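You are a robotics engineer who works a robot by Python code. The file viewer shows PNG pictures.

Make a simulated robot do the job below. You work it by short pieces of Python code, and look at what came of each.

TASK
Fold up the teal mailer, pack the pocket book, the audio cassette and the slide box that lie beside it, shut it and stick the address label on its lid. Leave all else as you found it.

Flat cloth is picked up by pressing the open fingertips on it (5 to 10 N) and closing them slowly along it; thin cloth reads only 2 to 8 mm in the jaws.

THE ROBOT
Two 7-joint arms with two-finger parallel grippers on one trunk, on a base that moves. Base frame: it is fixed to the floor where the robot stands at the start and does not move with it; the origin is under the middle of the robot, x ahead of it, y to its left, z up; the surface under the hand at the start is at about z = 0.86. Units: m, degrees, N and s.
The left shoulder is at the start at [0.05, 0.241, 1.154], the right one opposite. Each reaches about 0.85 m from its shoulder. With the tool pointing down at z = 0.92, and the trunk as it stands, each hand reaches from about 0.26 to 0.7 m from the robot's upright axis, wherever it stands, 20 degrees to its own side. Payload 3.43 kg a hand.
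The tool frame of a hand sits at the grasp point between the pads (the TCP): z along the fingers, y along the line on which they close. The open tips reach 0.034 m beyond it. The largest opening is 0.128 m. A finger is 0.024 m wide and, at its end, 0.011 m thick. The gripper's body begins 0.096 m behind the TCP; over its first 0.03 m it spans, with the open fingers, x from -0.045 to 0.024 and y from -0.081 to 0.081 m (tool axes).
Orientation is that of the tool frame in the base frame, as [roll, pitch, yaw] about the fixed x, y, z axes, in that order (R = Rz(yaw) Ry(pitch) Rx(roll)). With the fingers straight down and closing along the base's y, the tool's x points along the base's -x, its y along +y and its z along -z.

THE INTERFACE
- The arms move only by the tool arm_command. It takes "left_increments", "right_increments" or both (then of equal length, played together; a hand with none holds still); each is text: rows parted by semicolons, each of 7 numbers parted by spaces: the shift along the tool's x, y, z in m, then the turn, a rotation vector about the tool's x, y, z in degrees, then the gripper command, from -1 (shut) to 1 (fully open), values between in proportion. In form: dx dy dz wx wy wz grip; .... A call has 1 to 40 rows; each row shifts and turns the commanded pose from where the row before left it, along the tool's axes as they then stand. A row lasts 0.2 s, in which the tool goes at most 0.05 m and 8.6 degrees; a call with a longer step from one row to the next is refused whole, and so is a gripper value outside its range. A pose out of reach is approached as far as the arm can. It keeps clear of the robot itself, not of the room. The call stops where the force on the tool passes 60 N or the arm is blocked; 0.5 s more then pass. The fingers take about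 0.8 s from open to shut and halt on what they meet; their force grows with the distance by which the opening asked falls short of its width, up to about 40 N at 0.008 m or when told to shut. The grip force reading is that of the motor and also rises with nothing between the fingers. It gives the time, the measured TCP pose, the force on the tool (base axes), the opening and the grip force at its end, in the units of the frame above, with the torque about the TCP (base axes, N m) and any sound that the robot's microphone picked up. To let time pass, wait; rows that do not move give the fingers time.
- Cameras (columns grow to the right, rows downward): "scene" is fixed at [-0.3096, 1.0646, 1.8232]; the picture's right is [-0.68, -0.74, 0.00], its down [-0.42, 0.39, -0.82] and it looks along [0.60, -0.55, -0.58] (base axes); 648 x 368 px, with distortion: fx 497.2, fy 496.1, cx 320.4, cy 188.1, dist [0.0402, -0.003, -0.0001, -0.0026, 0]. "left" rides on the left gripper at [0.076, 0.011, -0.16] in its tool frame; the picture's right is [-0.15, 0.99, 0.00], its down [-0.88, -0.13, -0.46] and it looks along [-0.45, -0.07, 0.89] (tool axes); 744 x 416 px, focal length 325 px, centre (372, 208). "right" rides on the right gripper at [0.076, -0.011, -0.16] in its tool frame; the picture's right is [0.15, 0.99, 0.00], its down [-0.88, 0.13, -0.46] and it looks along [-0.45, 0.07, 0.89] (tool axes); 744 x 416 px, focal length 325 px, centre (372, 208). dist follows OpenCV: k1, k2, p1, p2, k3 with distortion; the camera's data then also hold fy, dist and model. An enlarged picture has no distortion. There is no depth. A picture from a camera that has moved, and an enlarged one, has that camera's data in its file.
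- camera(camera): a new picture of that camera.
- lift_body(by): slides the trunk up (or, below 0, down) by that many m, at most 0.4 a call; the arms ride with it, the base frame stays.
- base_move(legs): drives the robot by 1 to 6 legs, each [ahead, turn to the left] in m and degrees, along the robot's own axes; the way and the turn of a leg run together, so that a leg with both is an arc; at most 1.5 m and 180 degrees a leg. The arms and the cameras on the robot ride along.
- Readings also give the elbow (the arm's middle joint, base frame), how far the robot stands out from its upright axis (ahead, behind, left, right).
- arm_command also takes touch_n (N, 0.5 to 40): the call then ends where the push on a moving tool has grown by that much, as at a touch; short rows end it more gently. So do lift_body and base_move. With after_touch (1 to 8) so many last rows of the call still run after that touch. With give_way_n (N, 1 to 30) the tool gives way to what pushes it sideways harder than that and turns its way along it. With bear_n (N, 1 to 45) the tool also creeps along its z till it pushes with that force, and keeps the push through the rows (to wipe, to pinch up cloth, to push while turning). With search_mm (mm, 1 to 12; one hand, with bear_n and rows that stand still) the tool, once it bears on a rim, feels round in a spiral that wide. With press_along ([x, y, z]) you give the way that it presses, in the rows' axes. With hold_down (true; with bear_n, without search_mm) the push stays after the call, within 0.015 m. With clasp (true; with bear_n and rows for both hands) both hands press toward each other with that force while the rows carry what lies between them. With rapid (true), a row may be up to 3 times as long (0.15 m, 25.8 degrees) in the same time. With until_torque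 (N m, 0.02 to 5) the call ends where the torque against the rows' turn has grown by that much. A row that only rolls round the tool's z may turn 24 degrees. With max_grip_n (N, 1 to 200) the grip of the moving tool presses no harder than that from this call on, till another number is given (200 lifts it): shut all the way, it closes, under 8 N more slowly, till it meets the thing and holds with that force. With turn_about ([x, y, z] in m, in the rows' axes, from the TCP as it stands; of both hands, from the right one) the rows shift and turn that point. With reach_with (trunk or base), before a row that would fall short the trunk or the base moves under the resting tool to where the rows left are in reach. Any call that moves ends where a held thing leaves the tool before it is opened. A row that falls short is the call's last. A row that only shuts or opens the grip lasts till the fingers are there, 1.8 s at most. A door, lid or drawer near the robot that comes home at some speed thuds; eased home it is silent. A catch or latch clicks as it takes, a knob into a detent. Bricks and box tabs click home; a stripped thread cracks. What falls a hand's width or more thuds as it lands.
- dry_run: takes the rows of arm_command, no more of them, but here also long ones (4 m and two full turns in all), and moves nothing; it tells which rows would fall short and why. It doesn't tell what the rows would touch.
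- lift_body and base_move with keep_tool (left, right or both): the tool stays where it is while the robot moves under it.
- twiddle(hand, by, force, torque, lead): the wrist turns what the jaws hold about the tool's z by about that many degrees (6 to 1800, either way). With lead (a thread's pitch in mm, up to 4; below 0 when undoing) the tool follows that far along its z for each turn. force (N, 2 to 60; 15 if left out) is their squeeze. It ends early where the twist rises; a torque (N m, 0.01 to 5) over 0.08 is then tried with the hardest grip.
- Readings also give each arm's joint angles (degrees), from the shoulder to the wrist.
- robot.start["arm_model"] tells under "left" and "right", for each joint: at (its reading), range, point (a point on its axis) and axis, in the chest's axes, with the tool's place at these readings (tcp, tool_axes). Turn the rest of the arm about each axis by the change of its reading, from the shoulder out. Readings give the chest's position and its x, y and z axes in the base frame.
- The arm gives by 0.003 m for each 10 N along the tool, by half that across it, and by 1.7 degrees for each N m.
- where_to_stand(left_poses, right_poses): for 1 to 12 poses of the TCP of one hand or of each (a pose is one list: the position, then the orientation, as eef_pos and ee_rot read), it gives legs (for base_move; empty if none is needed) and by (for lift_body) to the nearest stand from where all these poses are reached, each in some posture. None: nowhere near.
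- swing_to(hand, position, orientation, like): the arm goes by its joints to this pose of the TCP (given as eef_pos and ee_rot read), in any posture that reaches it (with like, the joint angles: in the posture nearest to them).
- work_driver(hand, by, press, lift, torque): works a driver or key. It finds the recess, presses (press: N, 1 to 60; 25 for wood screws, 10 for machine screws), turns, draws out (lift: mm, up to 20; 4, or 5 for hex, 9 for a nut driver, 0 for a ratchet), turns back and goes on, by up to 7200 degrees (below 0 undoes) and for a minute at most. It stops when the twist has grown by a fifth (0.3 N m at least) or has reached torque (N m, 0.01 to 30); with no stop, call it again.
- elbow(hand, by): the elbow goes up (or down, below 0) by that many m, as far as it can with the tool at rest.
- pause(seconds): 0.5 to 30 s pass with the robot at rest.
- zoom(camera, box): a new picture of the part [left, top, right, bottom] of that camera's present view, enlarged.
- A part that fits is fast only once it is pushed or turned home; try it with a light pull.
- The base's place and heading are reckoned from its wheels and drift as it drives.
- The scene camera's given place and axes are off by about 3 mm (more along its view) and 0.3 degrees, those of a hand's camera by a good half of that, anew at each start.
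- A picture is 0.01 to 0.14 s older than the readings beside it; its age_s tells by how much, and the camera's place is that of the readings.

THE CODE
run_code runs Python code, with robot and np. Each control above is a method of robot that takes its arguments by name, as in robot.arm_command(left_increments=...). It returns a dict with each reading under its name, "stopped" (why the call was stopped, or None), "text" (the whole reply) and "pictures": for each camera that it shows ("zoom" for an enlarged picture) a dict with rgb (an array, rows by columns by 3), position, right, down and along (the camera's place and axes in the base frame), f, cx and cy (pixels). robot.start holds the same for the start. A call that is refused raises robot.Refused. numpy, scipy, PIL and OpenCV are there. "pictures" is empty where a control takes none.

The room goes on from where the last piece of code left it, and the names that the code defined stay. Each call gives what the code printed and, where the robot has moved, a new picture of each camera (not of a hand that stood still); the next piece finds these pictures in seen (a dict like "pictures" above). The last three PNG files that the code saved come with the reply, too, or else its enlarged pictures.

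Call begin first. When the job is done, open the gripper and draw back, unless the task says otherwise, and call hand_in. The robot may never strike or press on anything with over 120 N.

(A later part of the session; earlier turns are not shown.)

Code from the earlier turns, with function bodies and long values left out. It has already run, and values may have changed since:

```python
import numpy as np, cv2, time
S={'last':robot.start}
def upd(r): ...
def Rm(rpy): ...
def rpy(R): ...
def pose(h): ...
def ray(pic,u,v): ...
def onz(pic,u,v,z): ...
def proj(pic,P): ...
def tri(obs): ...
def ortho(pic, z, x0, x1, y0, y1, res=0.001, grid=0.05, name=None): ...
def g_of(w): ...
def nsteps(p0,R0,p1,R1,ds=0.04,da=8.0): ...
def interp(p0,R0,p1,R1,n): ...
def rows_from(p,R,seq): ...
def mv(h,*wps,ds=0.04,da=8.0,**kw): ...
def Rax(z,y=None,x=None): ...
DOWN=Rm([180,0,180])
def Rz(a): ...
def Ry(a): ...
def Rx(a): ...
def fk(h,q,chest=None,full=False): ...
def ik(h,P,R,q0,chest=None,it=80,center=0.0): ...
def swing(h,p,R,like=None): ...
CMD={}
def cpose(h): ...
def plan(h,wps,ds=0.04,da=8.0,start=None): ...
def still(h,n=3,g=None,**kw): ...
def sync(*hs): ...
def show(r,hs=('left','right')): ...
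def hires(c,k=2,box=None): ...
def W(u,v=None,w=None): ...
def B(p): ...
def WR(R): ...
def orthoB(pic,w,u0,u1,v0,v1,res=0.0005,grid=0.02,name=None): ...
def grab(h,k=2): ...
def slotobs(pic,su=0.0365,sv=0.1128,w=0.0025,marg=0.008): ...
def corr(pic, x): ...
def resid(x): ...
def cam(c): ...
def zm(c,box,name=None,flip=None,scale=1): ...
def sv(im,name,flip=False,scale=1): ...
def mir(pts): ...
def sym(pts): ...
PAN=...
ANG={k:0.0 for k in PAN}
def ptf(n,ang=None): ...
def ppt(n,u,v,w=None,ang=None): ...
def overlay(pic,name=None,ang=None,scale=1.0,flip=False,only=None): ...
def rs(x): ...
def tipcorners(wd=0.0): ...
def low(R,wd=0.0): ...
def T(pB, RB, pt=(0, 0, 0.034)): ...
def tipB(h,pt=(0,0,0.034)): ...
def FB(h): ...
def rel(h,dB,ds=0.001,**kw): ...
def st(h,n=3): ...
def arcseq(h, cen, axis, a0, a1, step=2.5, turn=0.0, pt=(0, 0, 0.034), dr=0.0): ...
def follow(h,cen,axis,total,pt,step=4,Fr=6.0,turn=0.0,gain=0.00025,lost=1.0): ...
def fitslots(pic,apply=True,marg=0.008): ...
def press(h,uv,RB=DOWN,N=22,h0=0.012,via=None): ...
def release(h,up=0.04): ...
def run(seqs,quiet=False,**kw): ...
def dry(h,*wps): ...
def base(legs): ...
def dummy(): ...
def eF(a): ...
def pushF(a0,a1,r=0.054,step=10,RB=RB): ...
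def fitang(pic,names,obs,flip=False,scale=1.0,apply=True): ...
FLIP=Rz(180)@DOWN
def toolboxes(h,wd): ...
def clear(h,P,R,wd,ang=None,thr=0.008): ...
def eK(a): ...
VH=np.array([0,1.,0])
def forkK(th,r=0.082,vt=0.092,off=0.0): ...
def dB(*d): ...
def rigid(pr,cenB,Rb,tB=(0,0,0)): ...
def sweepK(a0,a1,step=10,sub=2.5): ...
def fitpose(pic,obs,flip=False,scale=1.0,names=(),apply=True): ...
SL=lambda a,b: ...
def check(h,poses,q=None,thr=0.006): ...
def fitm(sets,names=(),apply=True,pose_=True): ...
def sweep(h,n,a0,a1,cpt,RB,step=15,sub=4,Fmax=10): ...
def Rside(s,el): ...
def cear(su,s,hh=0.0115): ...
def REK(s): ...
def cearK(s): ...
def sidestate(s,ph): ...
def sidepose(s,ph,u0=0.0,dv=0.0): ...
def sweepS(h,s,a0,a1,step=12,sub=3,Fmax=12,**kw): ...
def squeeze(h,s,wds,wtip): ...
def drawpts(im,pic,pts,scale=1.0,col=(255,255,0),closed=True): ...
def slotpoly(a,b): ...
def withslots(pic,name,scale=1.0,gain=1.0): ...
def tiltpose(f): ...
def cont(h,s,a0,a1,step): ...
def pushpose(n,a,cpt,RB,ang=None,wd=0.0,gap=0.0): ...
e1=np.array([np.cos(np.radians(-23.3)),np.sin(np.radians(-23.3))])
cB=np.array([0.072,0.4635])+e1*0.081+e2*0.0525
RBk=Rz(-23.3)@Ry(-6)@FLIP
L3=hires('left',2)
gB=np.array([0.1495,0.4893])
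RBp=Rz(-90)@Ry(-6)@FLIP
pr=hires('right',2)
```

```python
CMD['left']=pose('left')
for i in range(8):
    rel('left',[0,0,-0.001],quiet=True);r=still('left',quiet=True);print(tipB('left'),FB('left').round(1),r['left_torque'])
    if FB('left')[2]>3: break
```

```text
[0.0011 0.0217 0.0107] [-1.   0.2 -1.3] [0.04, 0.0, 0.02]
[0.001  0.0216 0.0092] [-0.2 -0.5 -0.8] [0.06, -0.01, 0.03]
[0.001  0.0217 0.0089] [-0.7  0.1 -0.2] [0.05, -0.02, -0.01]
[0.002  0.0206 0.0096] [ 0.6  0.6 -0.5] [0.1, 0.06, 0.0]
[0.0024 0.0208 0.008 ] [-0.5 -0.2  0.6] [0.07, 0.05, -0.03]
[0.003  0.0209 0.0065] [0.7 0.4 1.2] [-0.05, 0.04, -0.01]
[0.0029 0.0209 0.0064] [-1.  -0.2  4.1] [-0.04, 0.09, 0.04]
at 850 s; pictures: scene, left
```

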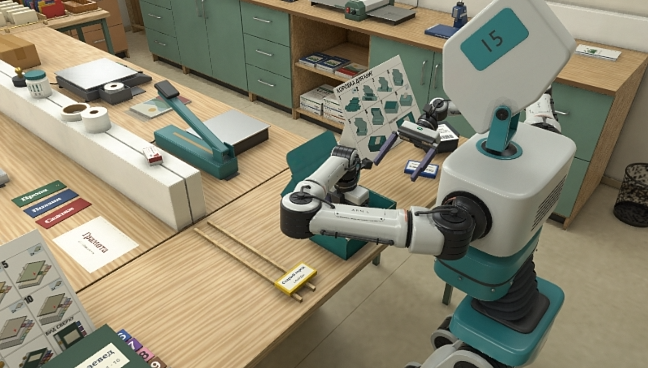

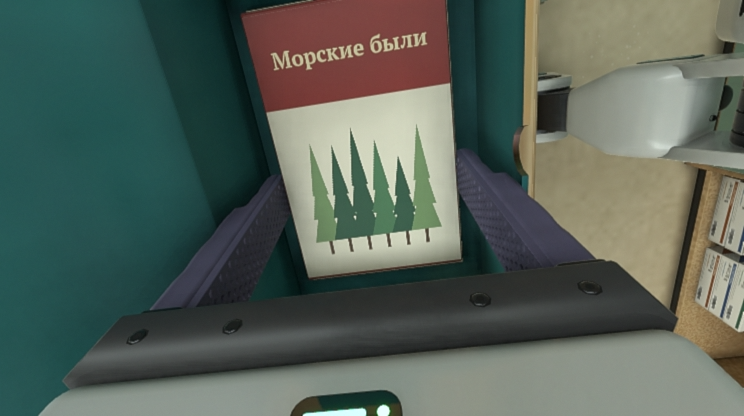

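```python
rel('left',[-0.0005,0,0.001],quiet=True)
still('left',6,g=g_of(0.1105),quiet=True);st('left')
r=rel('left',[0,0,0.04],ds=0.004,quiet=True);st('left')
r=rel('left',[0,0,0.06],ds=0.012,quiet=True);st('left')
pr=hires('right',2);overlay(pr,'a.png',scale=0.6)
# slide box: jaws along u
RS=Rz(90)@DOWN
mv('left',(*T((-0.02,0.15,0.13),RS),g_of(0.09)),T((-0.023,0.268,0.075),RS),quiet=True)
RC=Rz(19.5)@DOWN
mv('right',T((-0.01,-0.30,0.13),Rside(-1,60)),(*T((0.015,-0.414,0.06),RC),g_of(0.10)),quiet=True);sync('left','right')
L4=hires('left',2);orthoB(L4,0.03,-0.09,0.05,0.18,0.36,0.00025,name='b.png')
R4=hires('right',2);orthoB(R4,0.017,-0.07,0.10,-0.50,-0.33,0.00025,name='c.png')
```

```text
left tip [0.0028 0.0209 0.0064] F [0.9 0.  0.2] T [-0.05, 0.02, 0.02] w 0.1108
left tip [0.0026 0.0201 0.0458] F [-0.1 -0.4  0. ] T [0.01, 0.0, 0.03] w 0.1108
left tip [0.0012 0.0198 0.1064] F [-0.4 -0.3  0.4] T [-0.02, 0.01, 0.0] w 0.1108
left sync diff mm [-1.1013 -1.3815  0.    ] deg [ 0.2193 -0.1786 -0.0708]
right sync diff mm [ 0.3434  1.0553 -0.8   ] deg [ 0.0477  0.1331 -0.1705]
at 866 s; pictures: scene, right, left, a.png, b.png, c.png
```

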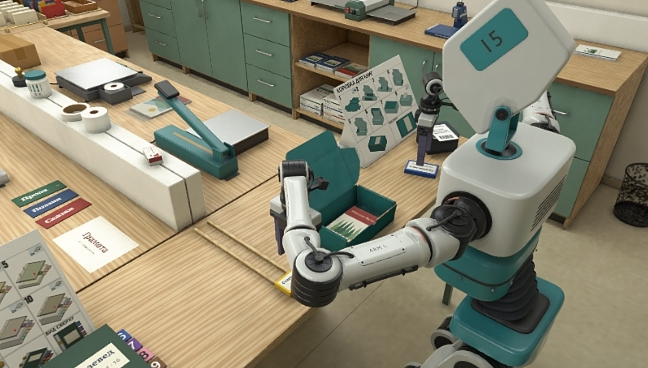

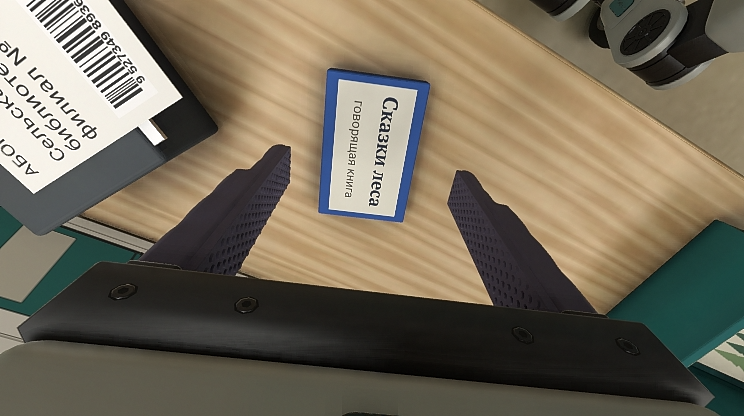

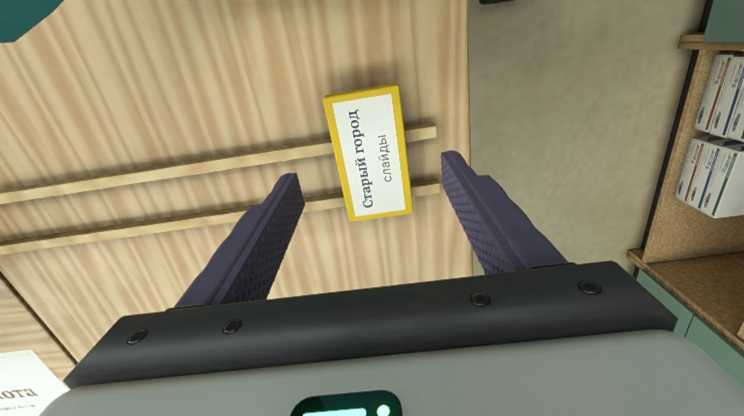

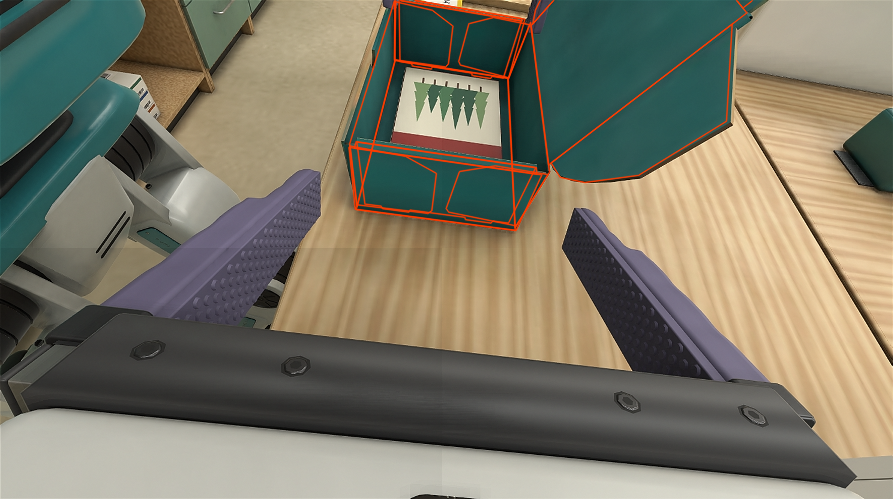

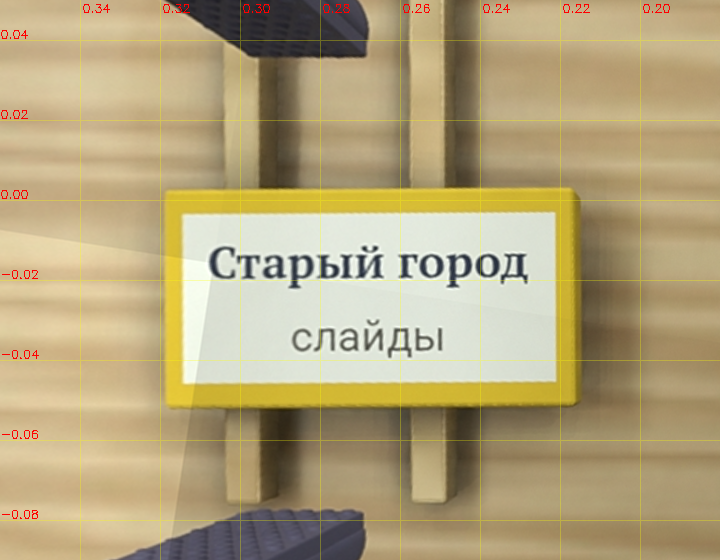

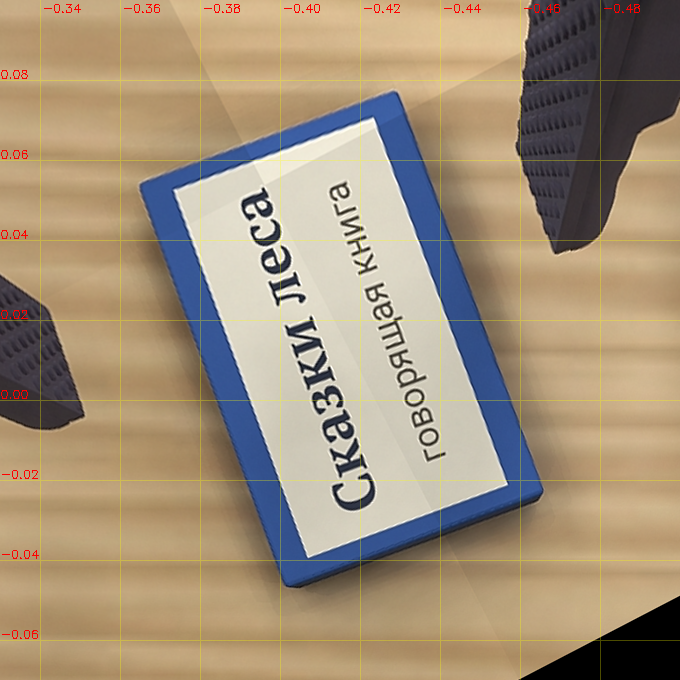

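```python
def setdown(h,Fz=1.5,maxd=0.012):
    CMD[h]=CMD.get(h) or pose(h)
    for i in range(int(maxd/0.001)):
        rel(h,[0,0,-0.001],quiet=True);r=still(h,quiet=True)
        if FB(h)[2]>Fz: break
    print(h,'down at',tipB(h),FB(h).round(1))
RC=Rz(20)@DOWN
r=mv('right',T((0.0152,-0.4155,0.004),RC),ds=0.008,quiet=True)
still('right',7,g=-1,max_grip_n=18,quiet=True);st('right');wc=S['last']['right_gripper_width']
rel('right',[0,0,0.03],ds=0.008,quiet=True)
mv('right',T((0.01,-0.38,0.11),RC),T((0.004,-0.2,0.115),DOWN),T((0.004,-0.04,0.11),DOWN),T((0.004,-0.04,0.085),DOWN),ds=0.025,quiet=True);sync('right');st('right')
pr=hires('right',2);overlay(pr,'a.png',scale=0.6,flip=True)
r=mv('right',T((0.004,-0.04,0.027),DOWN),ds=0.005,touch_n=4,quiet=True);st('right')
if not r['stopped']: setdown('right')
```

```text
right tip [ 0.0164 -0.4159  0.0051] F [0.1 0.8 0.6] T [0.02, 0.0, 0.0] w 0.0695
right sync diff mm [-3.0618 -1.7583 -2.2   ] deg [-0.1883 -0.1206  0.4294]
right tip [ 0.0009 -0.0416  0.0829] F [-0.2 -0.8 -0.6] T [0.02, 0.04, -0.02] w 0.0695
right tip [ 0.0051 -0.0374  0.0278] F [-0.  -1.2 -0.7] T [0.0, 0.0, -0.03] w 0.0695
right down at [ 0.0051 -0.04    0.0204] [ 0.5 -0.1  2.2]
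at 894 s; pictures: scene, right, a.png
```

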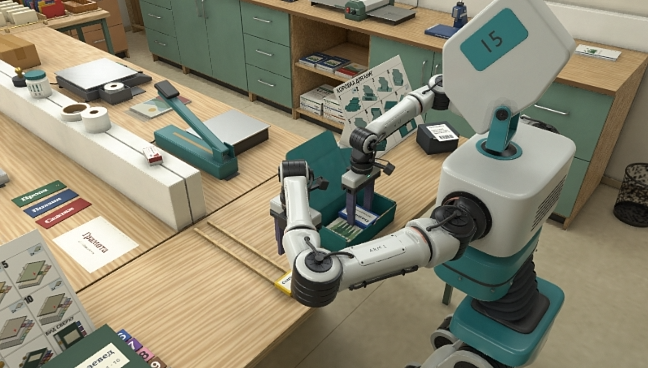

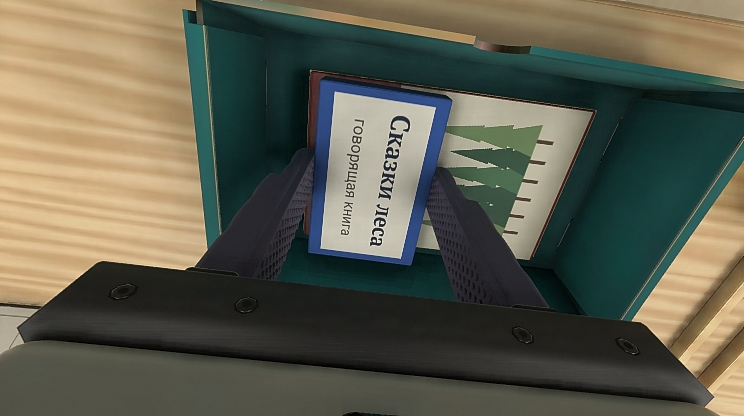

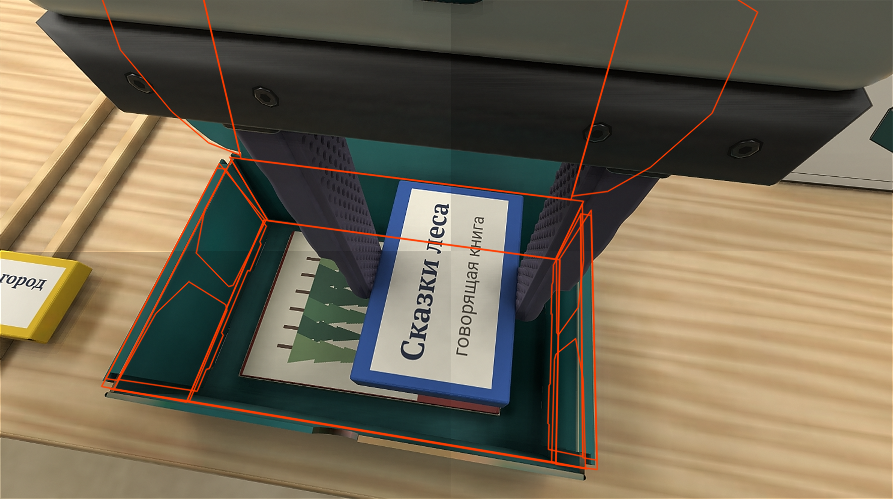

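```python
still('right',5,g=g_of(0.08),quiet=True)
rel('right',[0,0,0.09],ds=0.015,quiet=True)
mv('right',T((-0.01,-0.22,0.13),DOWN),quiet=True)
r=mv('left',T((-0.0245,0.273,0.05),RS),T((-0.0245,0.273,0.016),RS),ds=0.006,touch_n=4,quiet=True)
still('left',7,g=-1,max_grip_n=15,quiet=True);st('left')
rel('left',[0,0,0.03],ds=0.008,quiet=True)
RS2=Rz(0)@DOWN
mv('left',T((-0.02,0.26,0.115),RS),T((-0.005,0.17,0.12),Rz(20)@DOWN),T((0.005,0.06,0.115),RS2),T((0.005,0.043,0.09),RS2),ds=0.025,quiet=True);sync('left');st('left')
pl=hires('left',2);overlay(pl,'a.png',scale=0.7,flip=True)
```

```text
left tip [-0.0235  0.2722  0.0154] F [-0.4  0.3 -0.5] T [-0.01, -0.01, 0.03] w 0.0554
left sync diff mm [-0.1674  1.2747  0.    ] deg [-0.3089  0.0679  0.3298]
left tip [0.0049 0.0441 0.0901] F [0.  0.3 0.5] T [0.0, 0.02, 0.02] w 0.0554
at 915 s; pictures: scene, right, left, a.png
```

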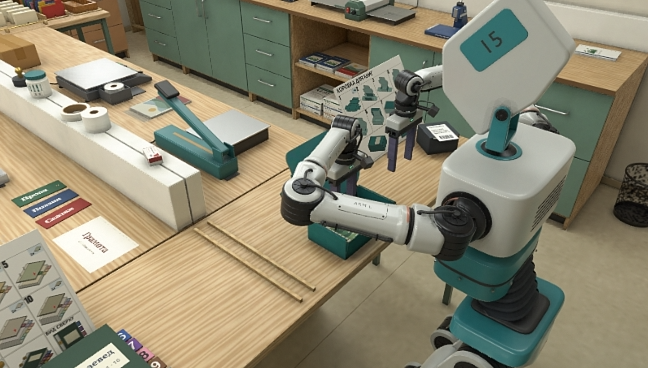

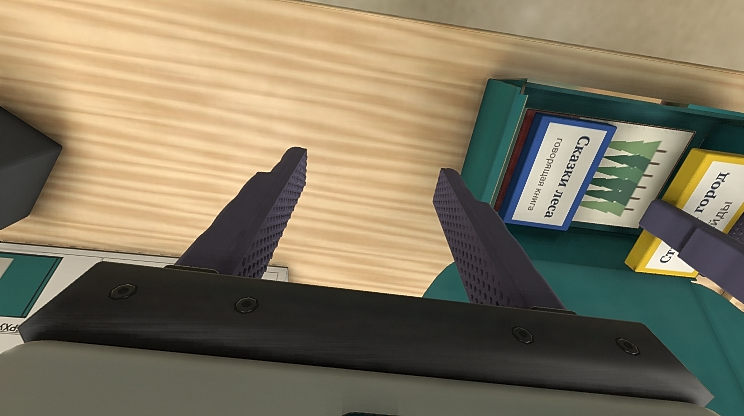

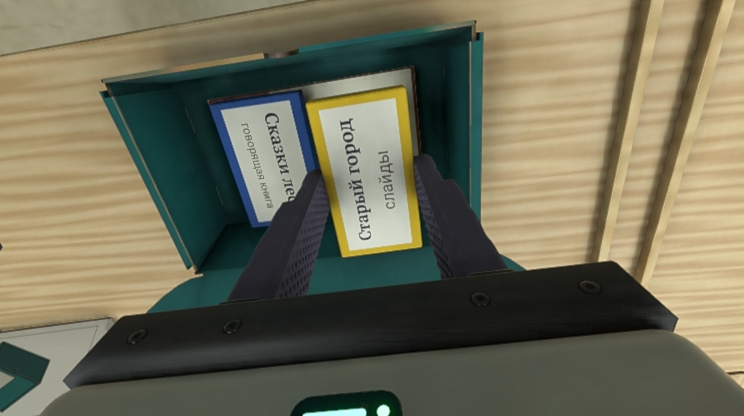

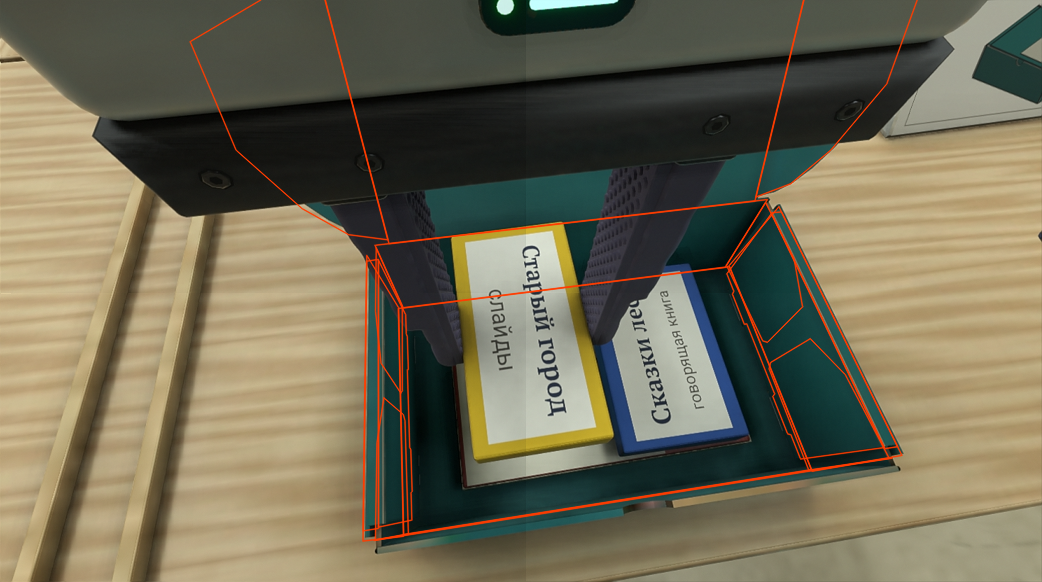

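```python
r=mv('left',T((0.009,0.044,0.08),RS2),T((0.009,0.044,0.028),RS2),ds=0.005,touch_n=4,quiet=True);st('left')
if not r['stopped']: setdown('left')
still('left',5,g=g_of(0.064),max_grip_n=200,quiet=True)
rel('left',[0,0,0.09],ds=0.015,quiet=True)
mv('left',(*T((-0.02,0.22,0.14),DOWN),1.0),quiet=True)
mv('right',(*T((-0.02,-0.02,0.15),DOWN),1.0),max_grip_n=200,quiet=True);sync('left','right')
pr=hires('right',2);ANG['F']=85;overlay(pr,'a.png',scale=0.9,flip=True)
```

```text
left tip [0.0097 0.0437 0.0291] F [-0.7 -0.7 -1.7] T [-0.02, -0.02, 0.04] w 0.0554
left down at [0.0098 0.042  0.0204] [-1.5  0.1  2.4]
left sync diff mm [ 3.305  -2.4401  0.6   ] deg [ 0.189   0.1195 -0.2706]
right sync diff mm [1.1579 1.6013 0.3   ] deg [ 0.3188 -0.1685 -0.0699]
at 941 s; pictures: scene, right, left, a.png
```

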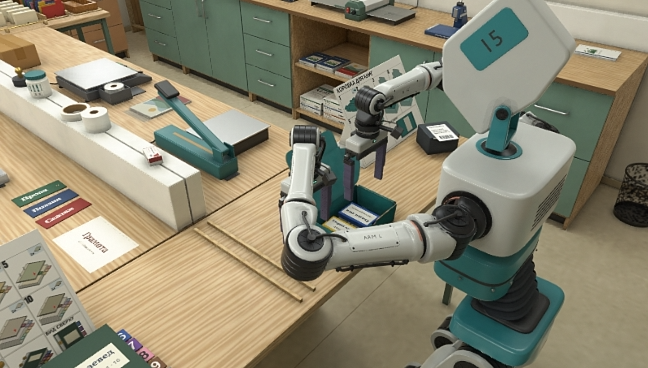

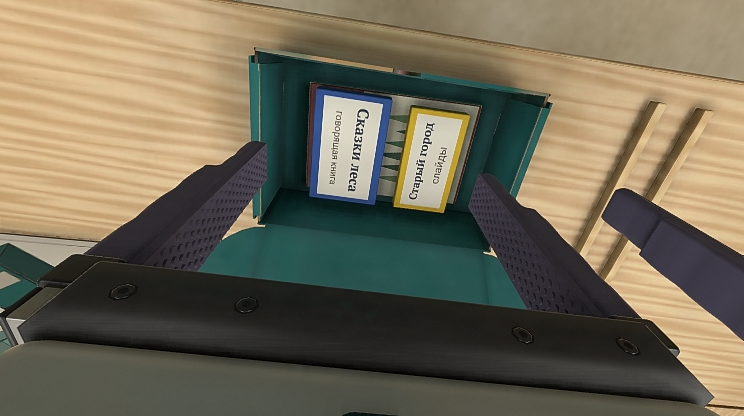

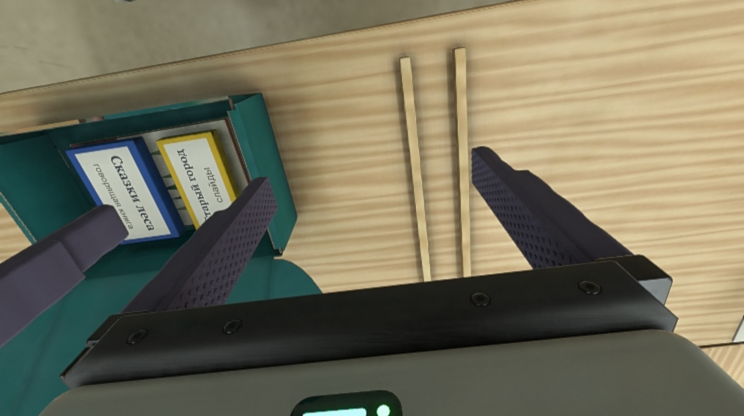

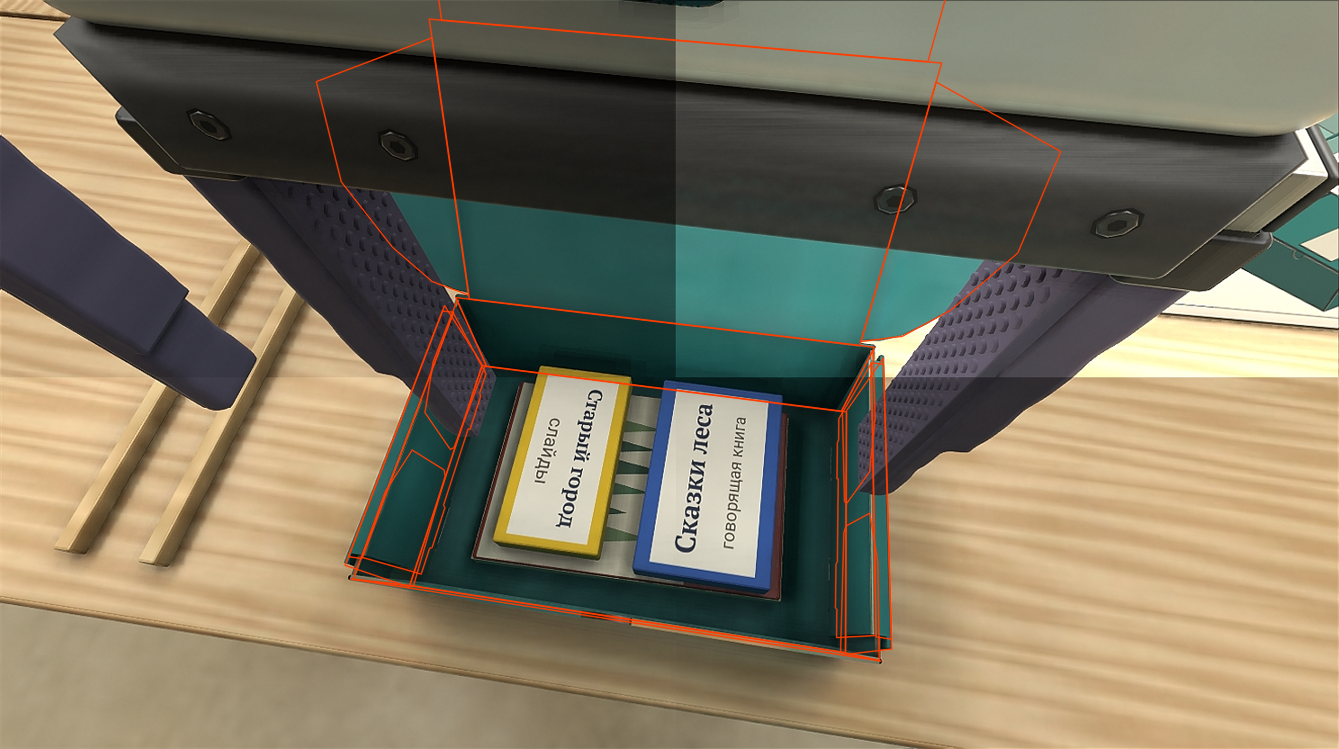

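```python
ANG.update(F=84.5,K=84,lid=-22.6,dL=0,dR=0,tuck=0)
def lidaxes(A=None,n='lid'):
    Rp,t=ptf(n,A);return Rp[:,0],Rp[:,2]
def pinchlid(s,A=None,r=0.085,vt=0.075):
    e,n=lidaxes(A);RB=Rax([0,-s,0],x=e)
    return T(ppt('lid',0.1385+r,s*vt,None,A),RB)
def pinchtuck(A,s=1,d=0.040,vt=0.068):
    e,n=lidaxes(A,'tuck');RB=Rax([0,-s,0],x=-e)
    return T(ppt('tuck',0.273+d,s*vt,None,A),RB)
def Rdust(s,A=None):
    def f(x):
        e,n=lidaxes(A);g=np.radians(22);y=np.radians(np.interp(x,[0,60,125],[-8,0,15]))
        back=np.cos(y)*(np.cos(g)*s*VH+np.sin(g)*e)+np.sin(y)*n
        return Rax(-back,x=e)
    return f
check('right',[('pinch',pinchlid(-1),0.003,ANG)],np.array([70,60,-100,90,-40,50,-60.]),thr=0.004)
RD=Rdust(1);c=(0.1385+0.08,0.108+0.044)
check('left',[(a,pushpose('dL',a,c,RD(a))[0],0.0,pushpose('dL',a,c,RD(a))[1]) for a in (-10,0,45,90,128)],np.array([60,50,-65,80,-40,60,-70.]),thr=0.004)
ps=[]
for al,ps_ in ((-22.6,0),(-22.6,40),(-22.6,82),(0,82),(25,82),(45,84),(60,88),(66,92),(69,94)):
    A=dict(ANG);A.update(lid=al,tuck=ps_,dL=90,dR=90,K=84 if al<0 else 88);ps.append(((al,ps_,ppt('tuck',0.336,0,None,A).round(4)),pinchtuck(A),0.003,A))
for q0 in ([60,50,-65,80,-40,60,110.],[60,50,-65,80,-40,60,-160.]):
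    check('left',ps,np.array(q0),thr=0.004)
```

```text
pinch [ 65.  40. -78.  76. -11.  55. -72.]  {'tip+/lid': -0.0, 'tip-/lid': -0.0, 'tip+/dR': -0.0, 'tip-/dR': -0.0, 'fin+/dR': -0.0, 'fin-/dR': -0.0}
-10 [ 77.  33. -70.  20. -37. 115. -75.] IKERR 0.0137 4.4 {'tip+/dL': -1.3}
0 [ 77.  32. -68.  20. -38. 115. -75.] IKERR 0.0039 4.0 {'tip+/dL': -0.4}
45 [ 72.  47. -64.  51. -35. 102. -62.]  {'tip+/dL': 0.0}
90 [ 68.  59. -63.  77. -36.  83. -50.]  {'tip+/dL': 0.1, 'tip-/dL': 1.2}
128 [ 69.  63. -64.  90. -41.  69. -40.]  {'tip+/dL': 3.3, 'tip-/dL': -0.0}
(-22.6, 0, array([0.1713, 0.    , 0.2435])) [ 67.  43. -58.  56. -23.  82. 122.]  {'tip+/tuck': -0.0, 'tip-/tuck': -0.0}
(-22.6, 40, array([0.1286, 0.    , 0.25  ])) [ 58.  45. -45.  67. -30.  80.  88.]  {'tip+/tuck': -0.0, 'tip-/tuck': 0.0}
(-22.6, 82, array([0.0905, 0.    , 0.2258])) [ 47.  44. -30.  74. -40.  81.  51.]  {'tip+/tuck': -0.0, 'tip-/tuck': 0.0}
(0, 82, array([0.0146, 0.    , 0.2158])) [ 30.  50. -18.  94. -39.  75.  29.]  {'tip+/tuck': -0.0, 'tip-/tuck': 0.0}
(25, 82, array([-0.0415,  0.    ,  0.178 ])) [ 12.  49.  -5. 105. -42.  75.   4.]  {'tip+/tuck': -0.0, 'tip-/tuck': -0.0}
(45, 84, array([-0.0701,  0.    ,  0.1309])) [  1.  43.   4. 109. -48.  80. -20.]  {'tip+/tuck': -0.0, 'tip-/tuck': 0.0, 'fin-/dL': 3.9}
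(60, 88, array([-0.0774,  0.    ,  0.0895])) [ -3.  35.   8. 107. -54.  86. -41.]  {'tip+/tuck': -0.0, 'tip-/tuck': 0.0, 'fin-/dL': 3.5}
(66, 92, array([-0.0746,  0.    ,  0.0719])) [ -4.  33.   8. 106. -56.  89. -52.]  {'tip+/tuck': -0.0, 'tip-/tuck': -0.0, 'fin-/eFL': 2.6, 'tip-/dL': 2.1, 'fin-/dL': 3.5, 'fin-/SL': 0.1, 'fin-/pL': 0.1, 'fin-/IL': 0.3}
(69, 94, array([-0.0724,  0.    ,  0.0634])) [ -4.  31.   9. 105. -57.  90. -58.]  {'fin+/F': 1.8, 'tip+/tuck': -0.0, 'tip-/tuck': 0.0, 'tip-/eFL': 1.8, 'fin+/eFL': 2.5, 'fin-/eFL': -3.3, 'tip-/dL': 1.0, 'fin-/dL': 3.5, 'fin+/SL': -0.1, 'fin-/SL': -4.8, 'tip+/pL': 3.7, 'tip-/pL': -0.8, 'fin+/pL': 3.2, 'fin-/pL': -5.0, 'tip-/IL': -0.8, 'fin+/IL': 3.7, 'fin-/IL': -2.2}
(-22.6, 0, array([0.1713, 0.    , 0.2435])) [  54.   11.   18.   57.  -90.  111. -172.] IKERR 0.0004 46.9 {'tip+/tuck': -0.0, 'tip-/tuck': -0.0}
(-22.6, 40, array([0.1286, 0.    , 0.25  ])) [  50.    9.   22.   67.  -90.  113. -172.] IKERR 0.0006 80.8 {'tip+/tuck': -0.0, 'tip-/tuck': 0.0}
(-22.6, 82, array([0.0905, 0.    , 0.2258])) [  45.    7.   25.   73.  -90.  115. -172.] IKERR 0.0039 121.1 {'tip+/tuck': -0.0, 'tip-/tuck': 0.0}
(0, 82, array([0.0146, 0.    , 0.2158])) [  43.    2.   31.   80.  -83.  115. -172.] IKERR 0.0609 141.2 {'tip+/tuck': -0.0, 'tip-/tuck': 0.0}
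(25, 82, array([-0.0415,  0.    ,  0.178 ])) [  72.    7.   58.   17.  -56.  115. -172.] IKERR 0.3174 170.9 {'tip+/tuck': -0.0, 'tip-/tuck': -0.0}
(45, 84, array([-0.0701,  0.    ,  0.1309])) [  5.  22.  17. 109. -63.  98.  -7.]  {'tip+/tuck': -0.0, 'tip-/tuck': 0.0, 'fin-/dL': 3.9}
(60, 88, array([-0.0774,  0.    ,  0.0895])) [  2.  16.  21. 107. -68. 104. -31.]  {'tip+/tuck': -0.0, 'tip-/tuck': 0.0, 'fin-/dL': 3.5}
(66, 92, array([-0.0746,  0.    ,  0.0719])) [  2.  15.  21. 106. -69. 106. -43.]  {'tip+/tuck': -0.0, 'tip-/tuck': -0.0, 'fin-/eFL': 2.6, 'tip-/dL': 2.1, 'fin-/dL': 3.5, 'fin-/SL': 0.1, 'fin-/pL': 0.1, 'fin-/IL': 0.3}
(69, 94, array([-0.0724,  0.    ,  0.0634])) [  1.  14.  22. 105. -70. 107. -49.]  {'fin+/F': 1.8, 'tip+/tuck': -0.0, 'tip-/tuck': 0.0, 'tip-/eFL': 1.8, 'fin+/eFL': 2.5, 'fin-/eFL': -3.3, 'tip-/dL': 1.0, 'fin-/dL': 3.5, 'fin+/SL': -0.1, 'fin-/SL': -4.8, 'tip+/pL': 3.7, 'tip-/pL': -0.8, 'fin+/pL': 3.2, 'fin-/pL': -5.0, 'tip-/IL': -0.8, 'fin+/IL': 3.7, 'fin-/IL': -2.2}
at 941 s; pictures: none, as the robot has not moved
```

```python
def Rdust(s,A=None):
    def f(x):
        e,n=lidaxes(A);g=np.radians(np.interp(x,[0,90],[0,20]));y=np.radians(np.interp(x,[0,60,125],[-3,0,15]))
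        back=np.cos(y)*(np.cos(g)*s*VH+np.sin(g)*e)+np.sin(y)*n
        return Rax(-back,x=e)
    return f
RD=Rdust(1);c=(0.1385+0.08,0.108+0.044)
check('left',[(a,pushpose('dL',a,c,RD(a))[0],0.0,pushpose('dL',a,c,RD(a))[1]) for a in (-15,45,128)],np.array([60,50,-65,80,-40,60,-70.]),thr=0.004)
P,R=pinchlid(-1)
mv('right',T((-0.01,-0.17,0.16),Rx(20)@Rz(-40)@DOWN),(*T((0.04,-0.20,0.15),Rside(-1,25)),g_of(0.05)),(P+dB(0,-0.11,0),R),quiet=True)
PL,RL_=pushpose('dL',-18,c,RD(-18))[0]
mv('left',(*T((0.02,0.24,0.15),Rx(-30)@Rz(50)@DOWN),-1),T((0.08,0.23,0.14),Rside(1,20)),(PL+dB(0,0.05,0),RL_),quiet=True);sync('left','right')
pr=hires('right',2);overlay(pr,'a.png',scale=0.7)
pl=hires('left',2);overlay(pl,'b.png',scale=0.7)
```

```text
-15 [ 62.  40. -60.  34. -22. 102. -73.]  {'tip+/dL': -4.6}
45 [ 63.  53. -61.  58. -26.  93. -65.]  {'tip+/dL': -0.6}
128 [ 67.  64. -63.  91. -40.  67. -42.]  {'tip+/dL': 3.3, 'tip-/dL': -0.2}
t=949.6 stop=None
 left p=[0.5763, 0.4525, 0.9927] r=[94.3, -65.5, -0.7] F=[0.1, -0.3, -0.5] T=[0.0, -0.01, 0.01] w=0.0001 gf=30.2 q=[ 73  38 -93  15   0 115 -84] 
  >> left hand out of reach, approached as far as the arm can: row 20 (row 20: joint 6 at its end (1 is at the shoulder); short by 0.011 m and 5.0 degrees)
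Traceback (most recent call last):
  File "code89", line 13, in <module>
    mv('left',(*T((0.02,0.24,0.15),Rx(-30)@Rz(50)@DOWN),-1),T((0.08,0.23,0.14),Rside(1,20)),(PL+dB(0,0.05,0),RL_),quiet=True);sync('left','right')
    ~~^^^^^^^^^^^^^^^^^^^^^^^^^^^^^^^^^^^^^^^^^^^^^^^^^^^^^^^^^^^^^^^^^^^^^^^^^^^^^^^^^^^^^^^^^^^^^^^^^^^^^^^^^^^^^^^^^^^^^^^
  File "code3", line 44, in mv
    return run({h:plan(h,wps,ds,da)},**kw)
  File "code25", line 33, in run
    if oor and STRICT[0]: raise RuntimeError('out of reach')
                          ^^^^^^^^^^^^^^^^^^^^^^^^^^^^^^^^^^
RuntimeError: out of reach
at 950 s; pictures: scene, right, left
```

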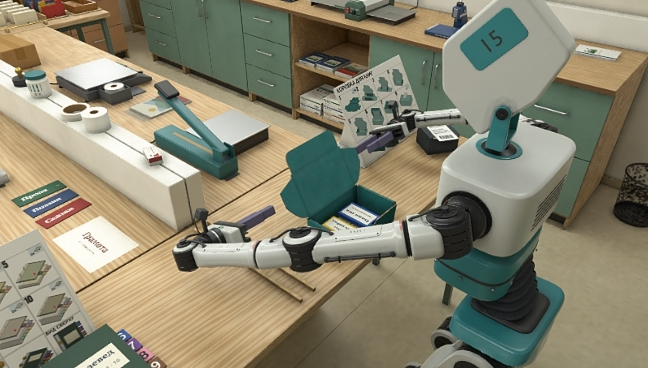

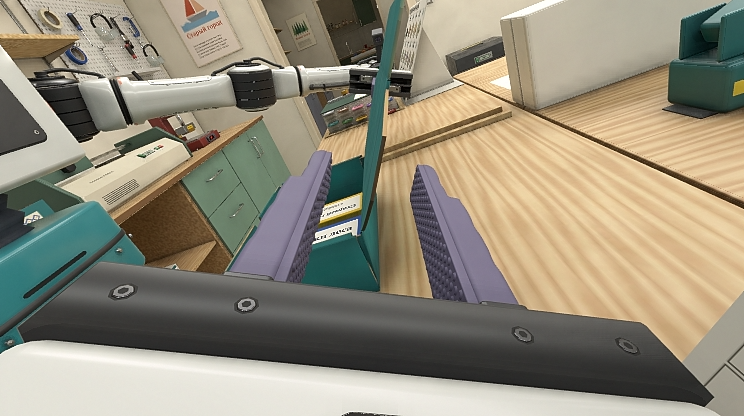

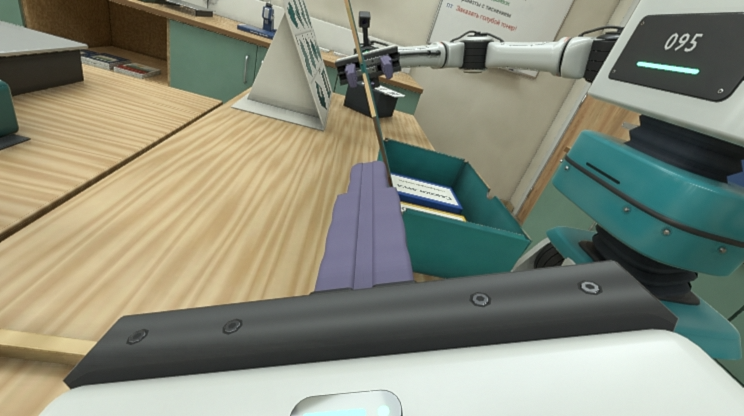

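```python
sync('left','right')
st('left'); st('right')
print(ANG)
import inspect
p=cam('scene'); sv(p['rgb'],'scene.png') if False else None
```

```text
left sync diff mm [ 0.1  0.  -0.1] deg [-0.0026 -0.2    -0.1   ]
right sync diff mm [-1.5764 -1.0957  1.9494] deg [-0.2488  0.0747 -0.3092]
left tip [0.1267 0.2021 0.1316] F [-0.2  0.1 -0.2] T [0.01, -0.01, 0.0] w 0.0001
right tip [ 0.1158 -0.1858  0.1465] F [-0.  -0.2  0.5] T [-0.01, 0.0, 0.0] w 0.0503
{'floor': 0.0, 'F': 84.5, 'K': 84, 'lid': -22.6, 'tuck': 0, 'eFL': 90, 'eKL': 90, 'dL': 0, 'SL': 89, 'pL': 88, 'IL': 93, 'eFR': 90, 'eKR': 90, 'dR': 0, 'SR': 89, 'pR': 88, 'IR': 93}
at 952 s; pictures: scene
```

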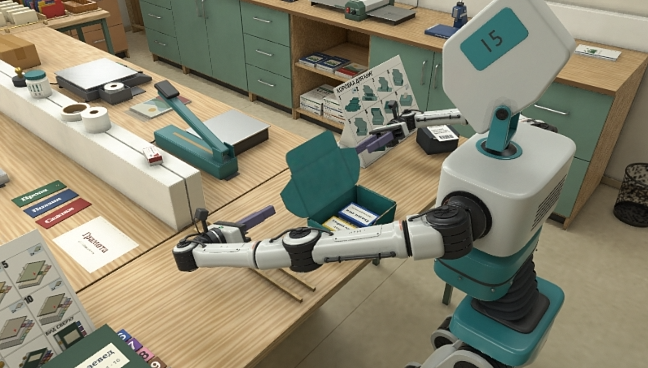

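```python
print(PAN)
ps=hires('scene',2)
overlay(ps,'ov_s.png')
pr=cam('right'); overlay(pr,'ov_r.png')
pl=cam('left'); overlay(pl,'ov_l.png')
```

```text
{'floor': (None, None, None, [(-0.0695, 0.119), (0.0695, 0.119), (0.0695, -0.119), (-0.0695, -0.119)]), 'F': ('floor', (-0.0695, 0), (0, 1), [(-0.0695, 0.1158), (-0.138, 0.1158), (-0.138, -0.1158), (-0.0695, -0.1158)]), 'K': ('floor', (0.0695, 0), (0, -1), [(0.0695, 0.1158), (0.1385, 0.1158), (0.1385, -0.1158), (0.0695, -0.1158)]), 'lid': ('K', (0.1385, 0), (0, -1), [(0.1385, 0.108), (0.273, 0.108), (0.273, -0.108), (0.1385, -0.108)]), 'tuck': ('lid', (0.273, 0), (0, -1), [(0.273, 0.1025), (0.32, 0.1025), (0.331, 0.096), (0.336, 0.085), (0.336, -0.085), (0.331, -0.096), (0.32, -0.1025), (0.273, -0.1025)]), 'eFL': ('F', (0, 0.1158), (1, 0), [(-0.072, 0.1158), (-0.072, 0.177), (-0.076, 0.18), (-0.12, 0.18), (-0.133, 0.156), (-0.136, 0.1158)]), 'eKL': ('K', (0, 0.1158), (1, 0), [(0.072, 0.1158), (0.072, 0.177), (0.076, 0.18), (0.12, 0.18), (0.133, 0.156), (0.136, 0.1158)]), 'dL': ('lid', (0, 0.108), (1, 0), [(0.141, 0.108), (0.147, 0.128), (0.165, 0.147), (0.198, 0.167), (0.244, 0.167), (0.266, 0.108)]), 'SL': ('floor', (0, 0.119), (1, 0), [(-0.0703, 0.119), (-0.0703, 0.188), (0.0703, 0.188), (0.0703, 0.119)]), 'pL': ('SL', (0, 0.188), (1, 0), [(-0.0665, 0.188), (-0.0665, 0.1945), (0.0665, 0.1945), (0.0665, 0.188)]), 'IL': ('pL', (0, 0.1945), (1, 0), [(-0.066, 0.1945), (-0.063, 0.2615), (-0.049, 0.2615), (-0.048, 0.2645), (-0.025, 0.2645), (-0.024, 0.2615), (0.024, 0.2615), (0.025, 0.2645), (0.048, 0.2645), (0.049, 0.2615), (0.063, 0.2615), (0.066, 0.1945)]), 'eFR': ('F', (0, -0.1158), (-1, 0), [(-0.072, -0.1158), (-0.072, -0.177), (-0.076, -0.18), (-0.12, -0.18), (-0.133, -0.156), (-0.136, -0.1158)]), 'eKR': ('K', (0, -0.1158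), (-1, 0), [(0.072, -0.1158), (0.072, -0.177), (0.076, -0.18), (0.12, -0.18), (0.133, -0.156), (0.136, -0.1158)]), 'dR': ('lid', (0, -0.108), (-1, 0), [(0.141, -0.108), (0.147, -0.128), (0.165, -0.147), (0.198, -0.167), (0.244, -0.167), (0.266, -0.108)]), 'SR': ('floor', (0, -0.119), (-1, 0), [(-0.0703, -0.119), (-0.0703, -0.188), (0.0703, -0.188), (0.0703, -0.119)]), 'pR': ('SR', (0, -0.188), (-1, 0), [(-0.0665, -0.188), (-0.0665, -0.1945), (0.0665, -0.1945), (0.0665, -0.188)]), 'IR': ('pR', (0, -0.1945), (-1, 0), [(-0.066, -0.1945), (-0.063, -0.2615), (-0.049, -0.2615), (-0.048, -0.2645), (-0.025, -0.2645), (-0.024, -0.2615), (0.024, -0.2615), (0.025, -0.2645), (0.048, -0.2645), (0.049, -0.2615), (0.063, -0.2615), (0.066, -0.1945)])}
at 952 s; pictures: ov_s.png, ov_r.png, ov_l.png
```

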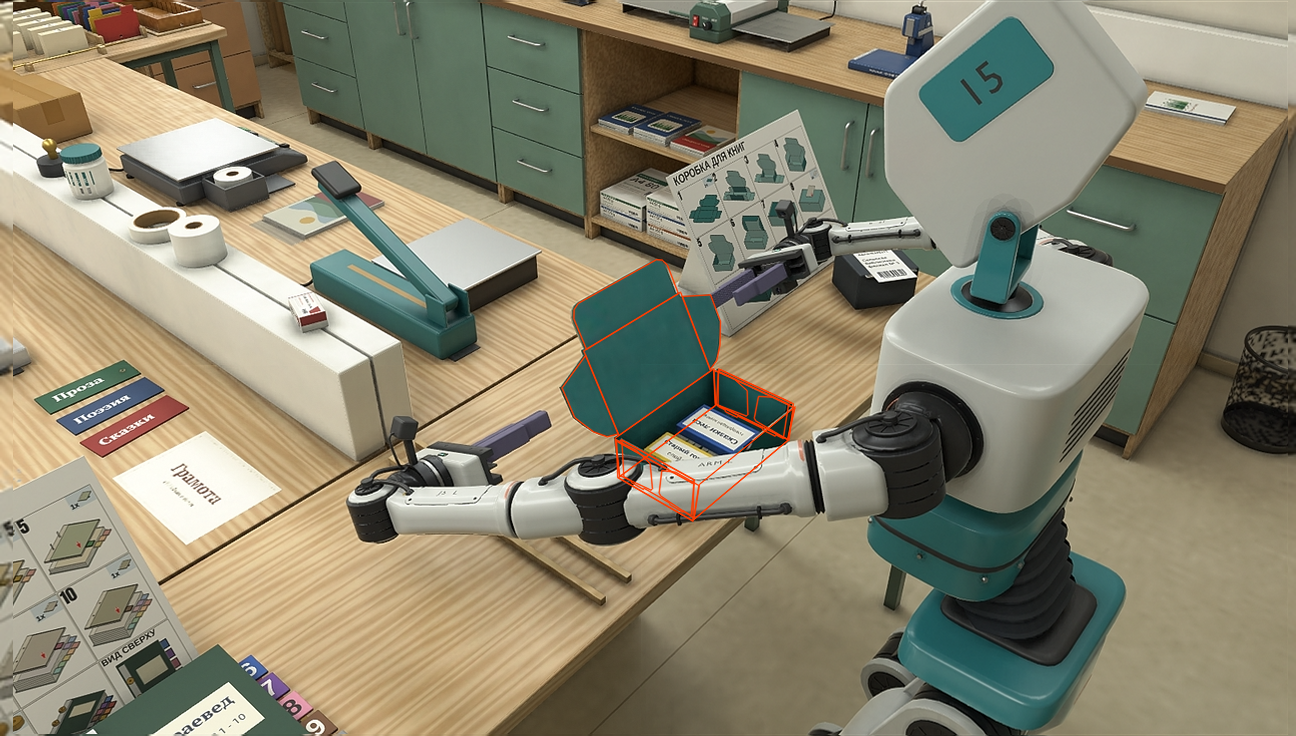

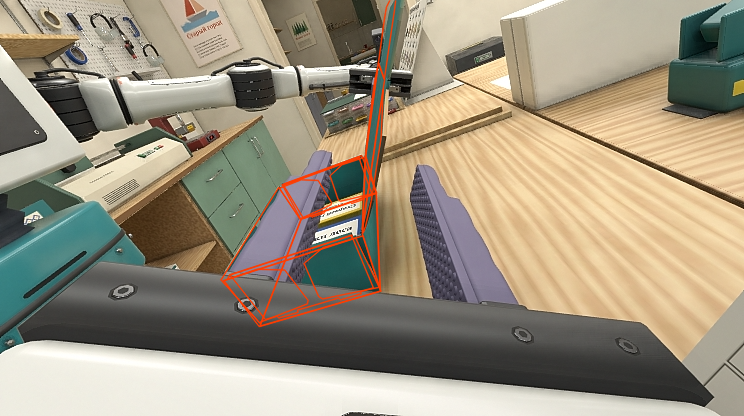

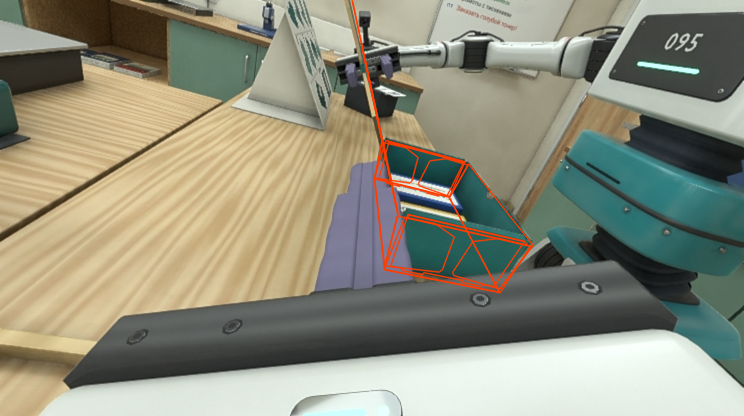

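```python
print([l for l in S['last']['text'].split('\n') if 'stands out' in l or 'robot x' in l])
P,R=pinchlid(-1)
r=mv('right',(P,R),ds=0.015,quiet=True,touch_n=3);still('right',3);st('right')
pr=cam('right'); overlay(pr,'ov_r.png')
```

```text
['robot x, y, heading: [0.0684, 0.0864, 5.9]', 'stands out: [0.618, 0.28, 0.589, 0.525]']
t=957.3 stop=None
 right p=[0.6028, 0.1095, 1.0044] r=[-90.5, -61.3, 6.6] F=[0.0, 0.4, 0.3] T=[0.0, -0.03, -0.01] w=0.0503 gf=0.0 q=[ 72  40 -89  75  -2  55 -78] 
right tip [ 0.1194 -0.074   0.1443] F [ 0.  -0.6  0.6] T [0.02, 0.0, 0.01] w 0.0503
at 958 s; pictures: scene, right, ov_r.png
```

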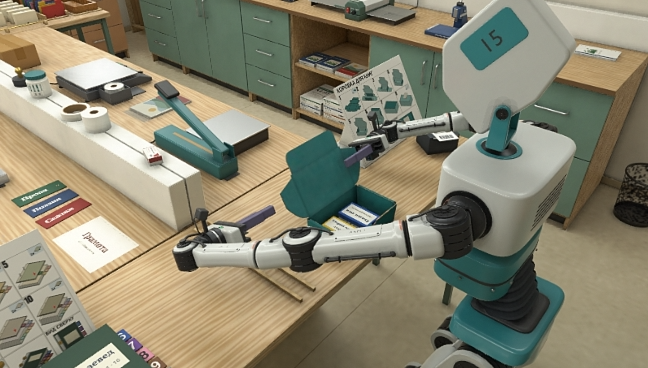

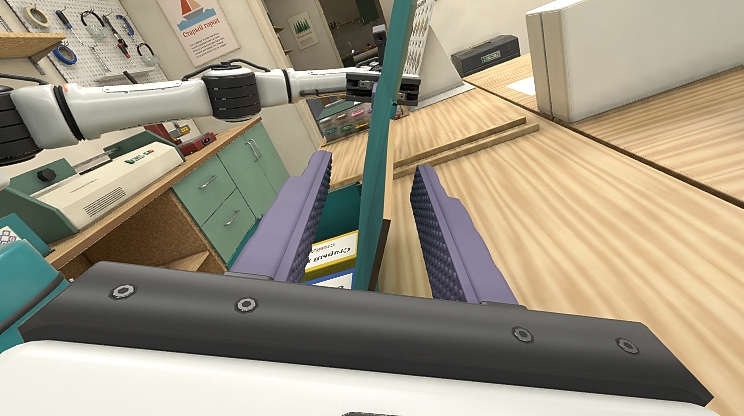

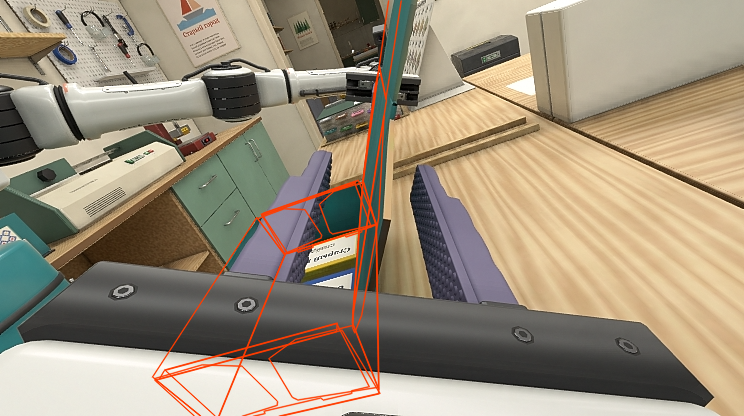

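```python
still('right',3,g_of(0.02));still('right',6,-1);st('right')
print(S['last']['right_grip force'] if 'right_grip force' in S['last'] else [k for k in S['last'] if k.startswith('right')])
A=dict(ANG)
seq=[]
for a in np.linspace(-22.6,-14,5)[1:]:
    A['lid']=a;P,R=pinchlid(-1,A);seq.append((P,R,-1))
run({'right':seq+[seq[-1]]*3},quiet=True);st('right')
ANG['lid']=-14
pl=cam('left'); overlay(pl,'ov_l.png')
```

```text
t=959.2 stop=None
 right p=[0.6029, 0.1093, 1.0044] r=[-90.5, -61.3, 6.6] F=[0.2, -0.9, -0.3] T=[0.0, -0.01, 0.02] w=0.0195 gf=0.1 q=[ 72  40 -89  75  -2  55 -78] 
t=961.0 stop=None
 right p=[0.6029, 0.1094, 1.0044] r=[-90.6, -61.3, 6.7] F=[0.0, 1.1, 0.2] T=[-0.04, -0.01, -0.04] w=0.0023 gf=39.8 q=[ 72  40 -89  75  -2  55 -78] 
right tip [ 0.1194 -0.074   0.1442] F [-0.5  0.2  0.3] T [-0.07, -0.03, -0.05] w 0.0023
['right_eef_pos', 'right_ee_rot', 'right_force', 'right_mean force', 'right_torque', 'right_gripper_width', 'right_finger_force', 'right_joint angles', 'right_elbow', "right joints allow a turn about the tool's z of"]
right tip [ 0.1093 -0.0742  0.1499] F [0.2 0.6 2.5] T [-0.09, 0.06, -0.02] w 0.0023
at 964 s; pictures: scene, right, ov_l.png
```

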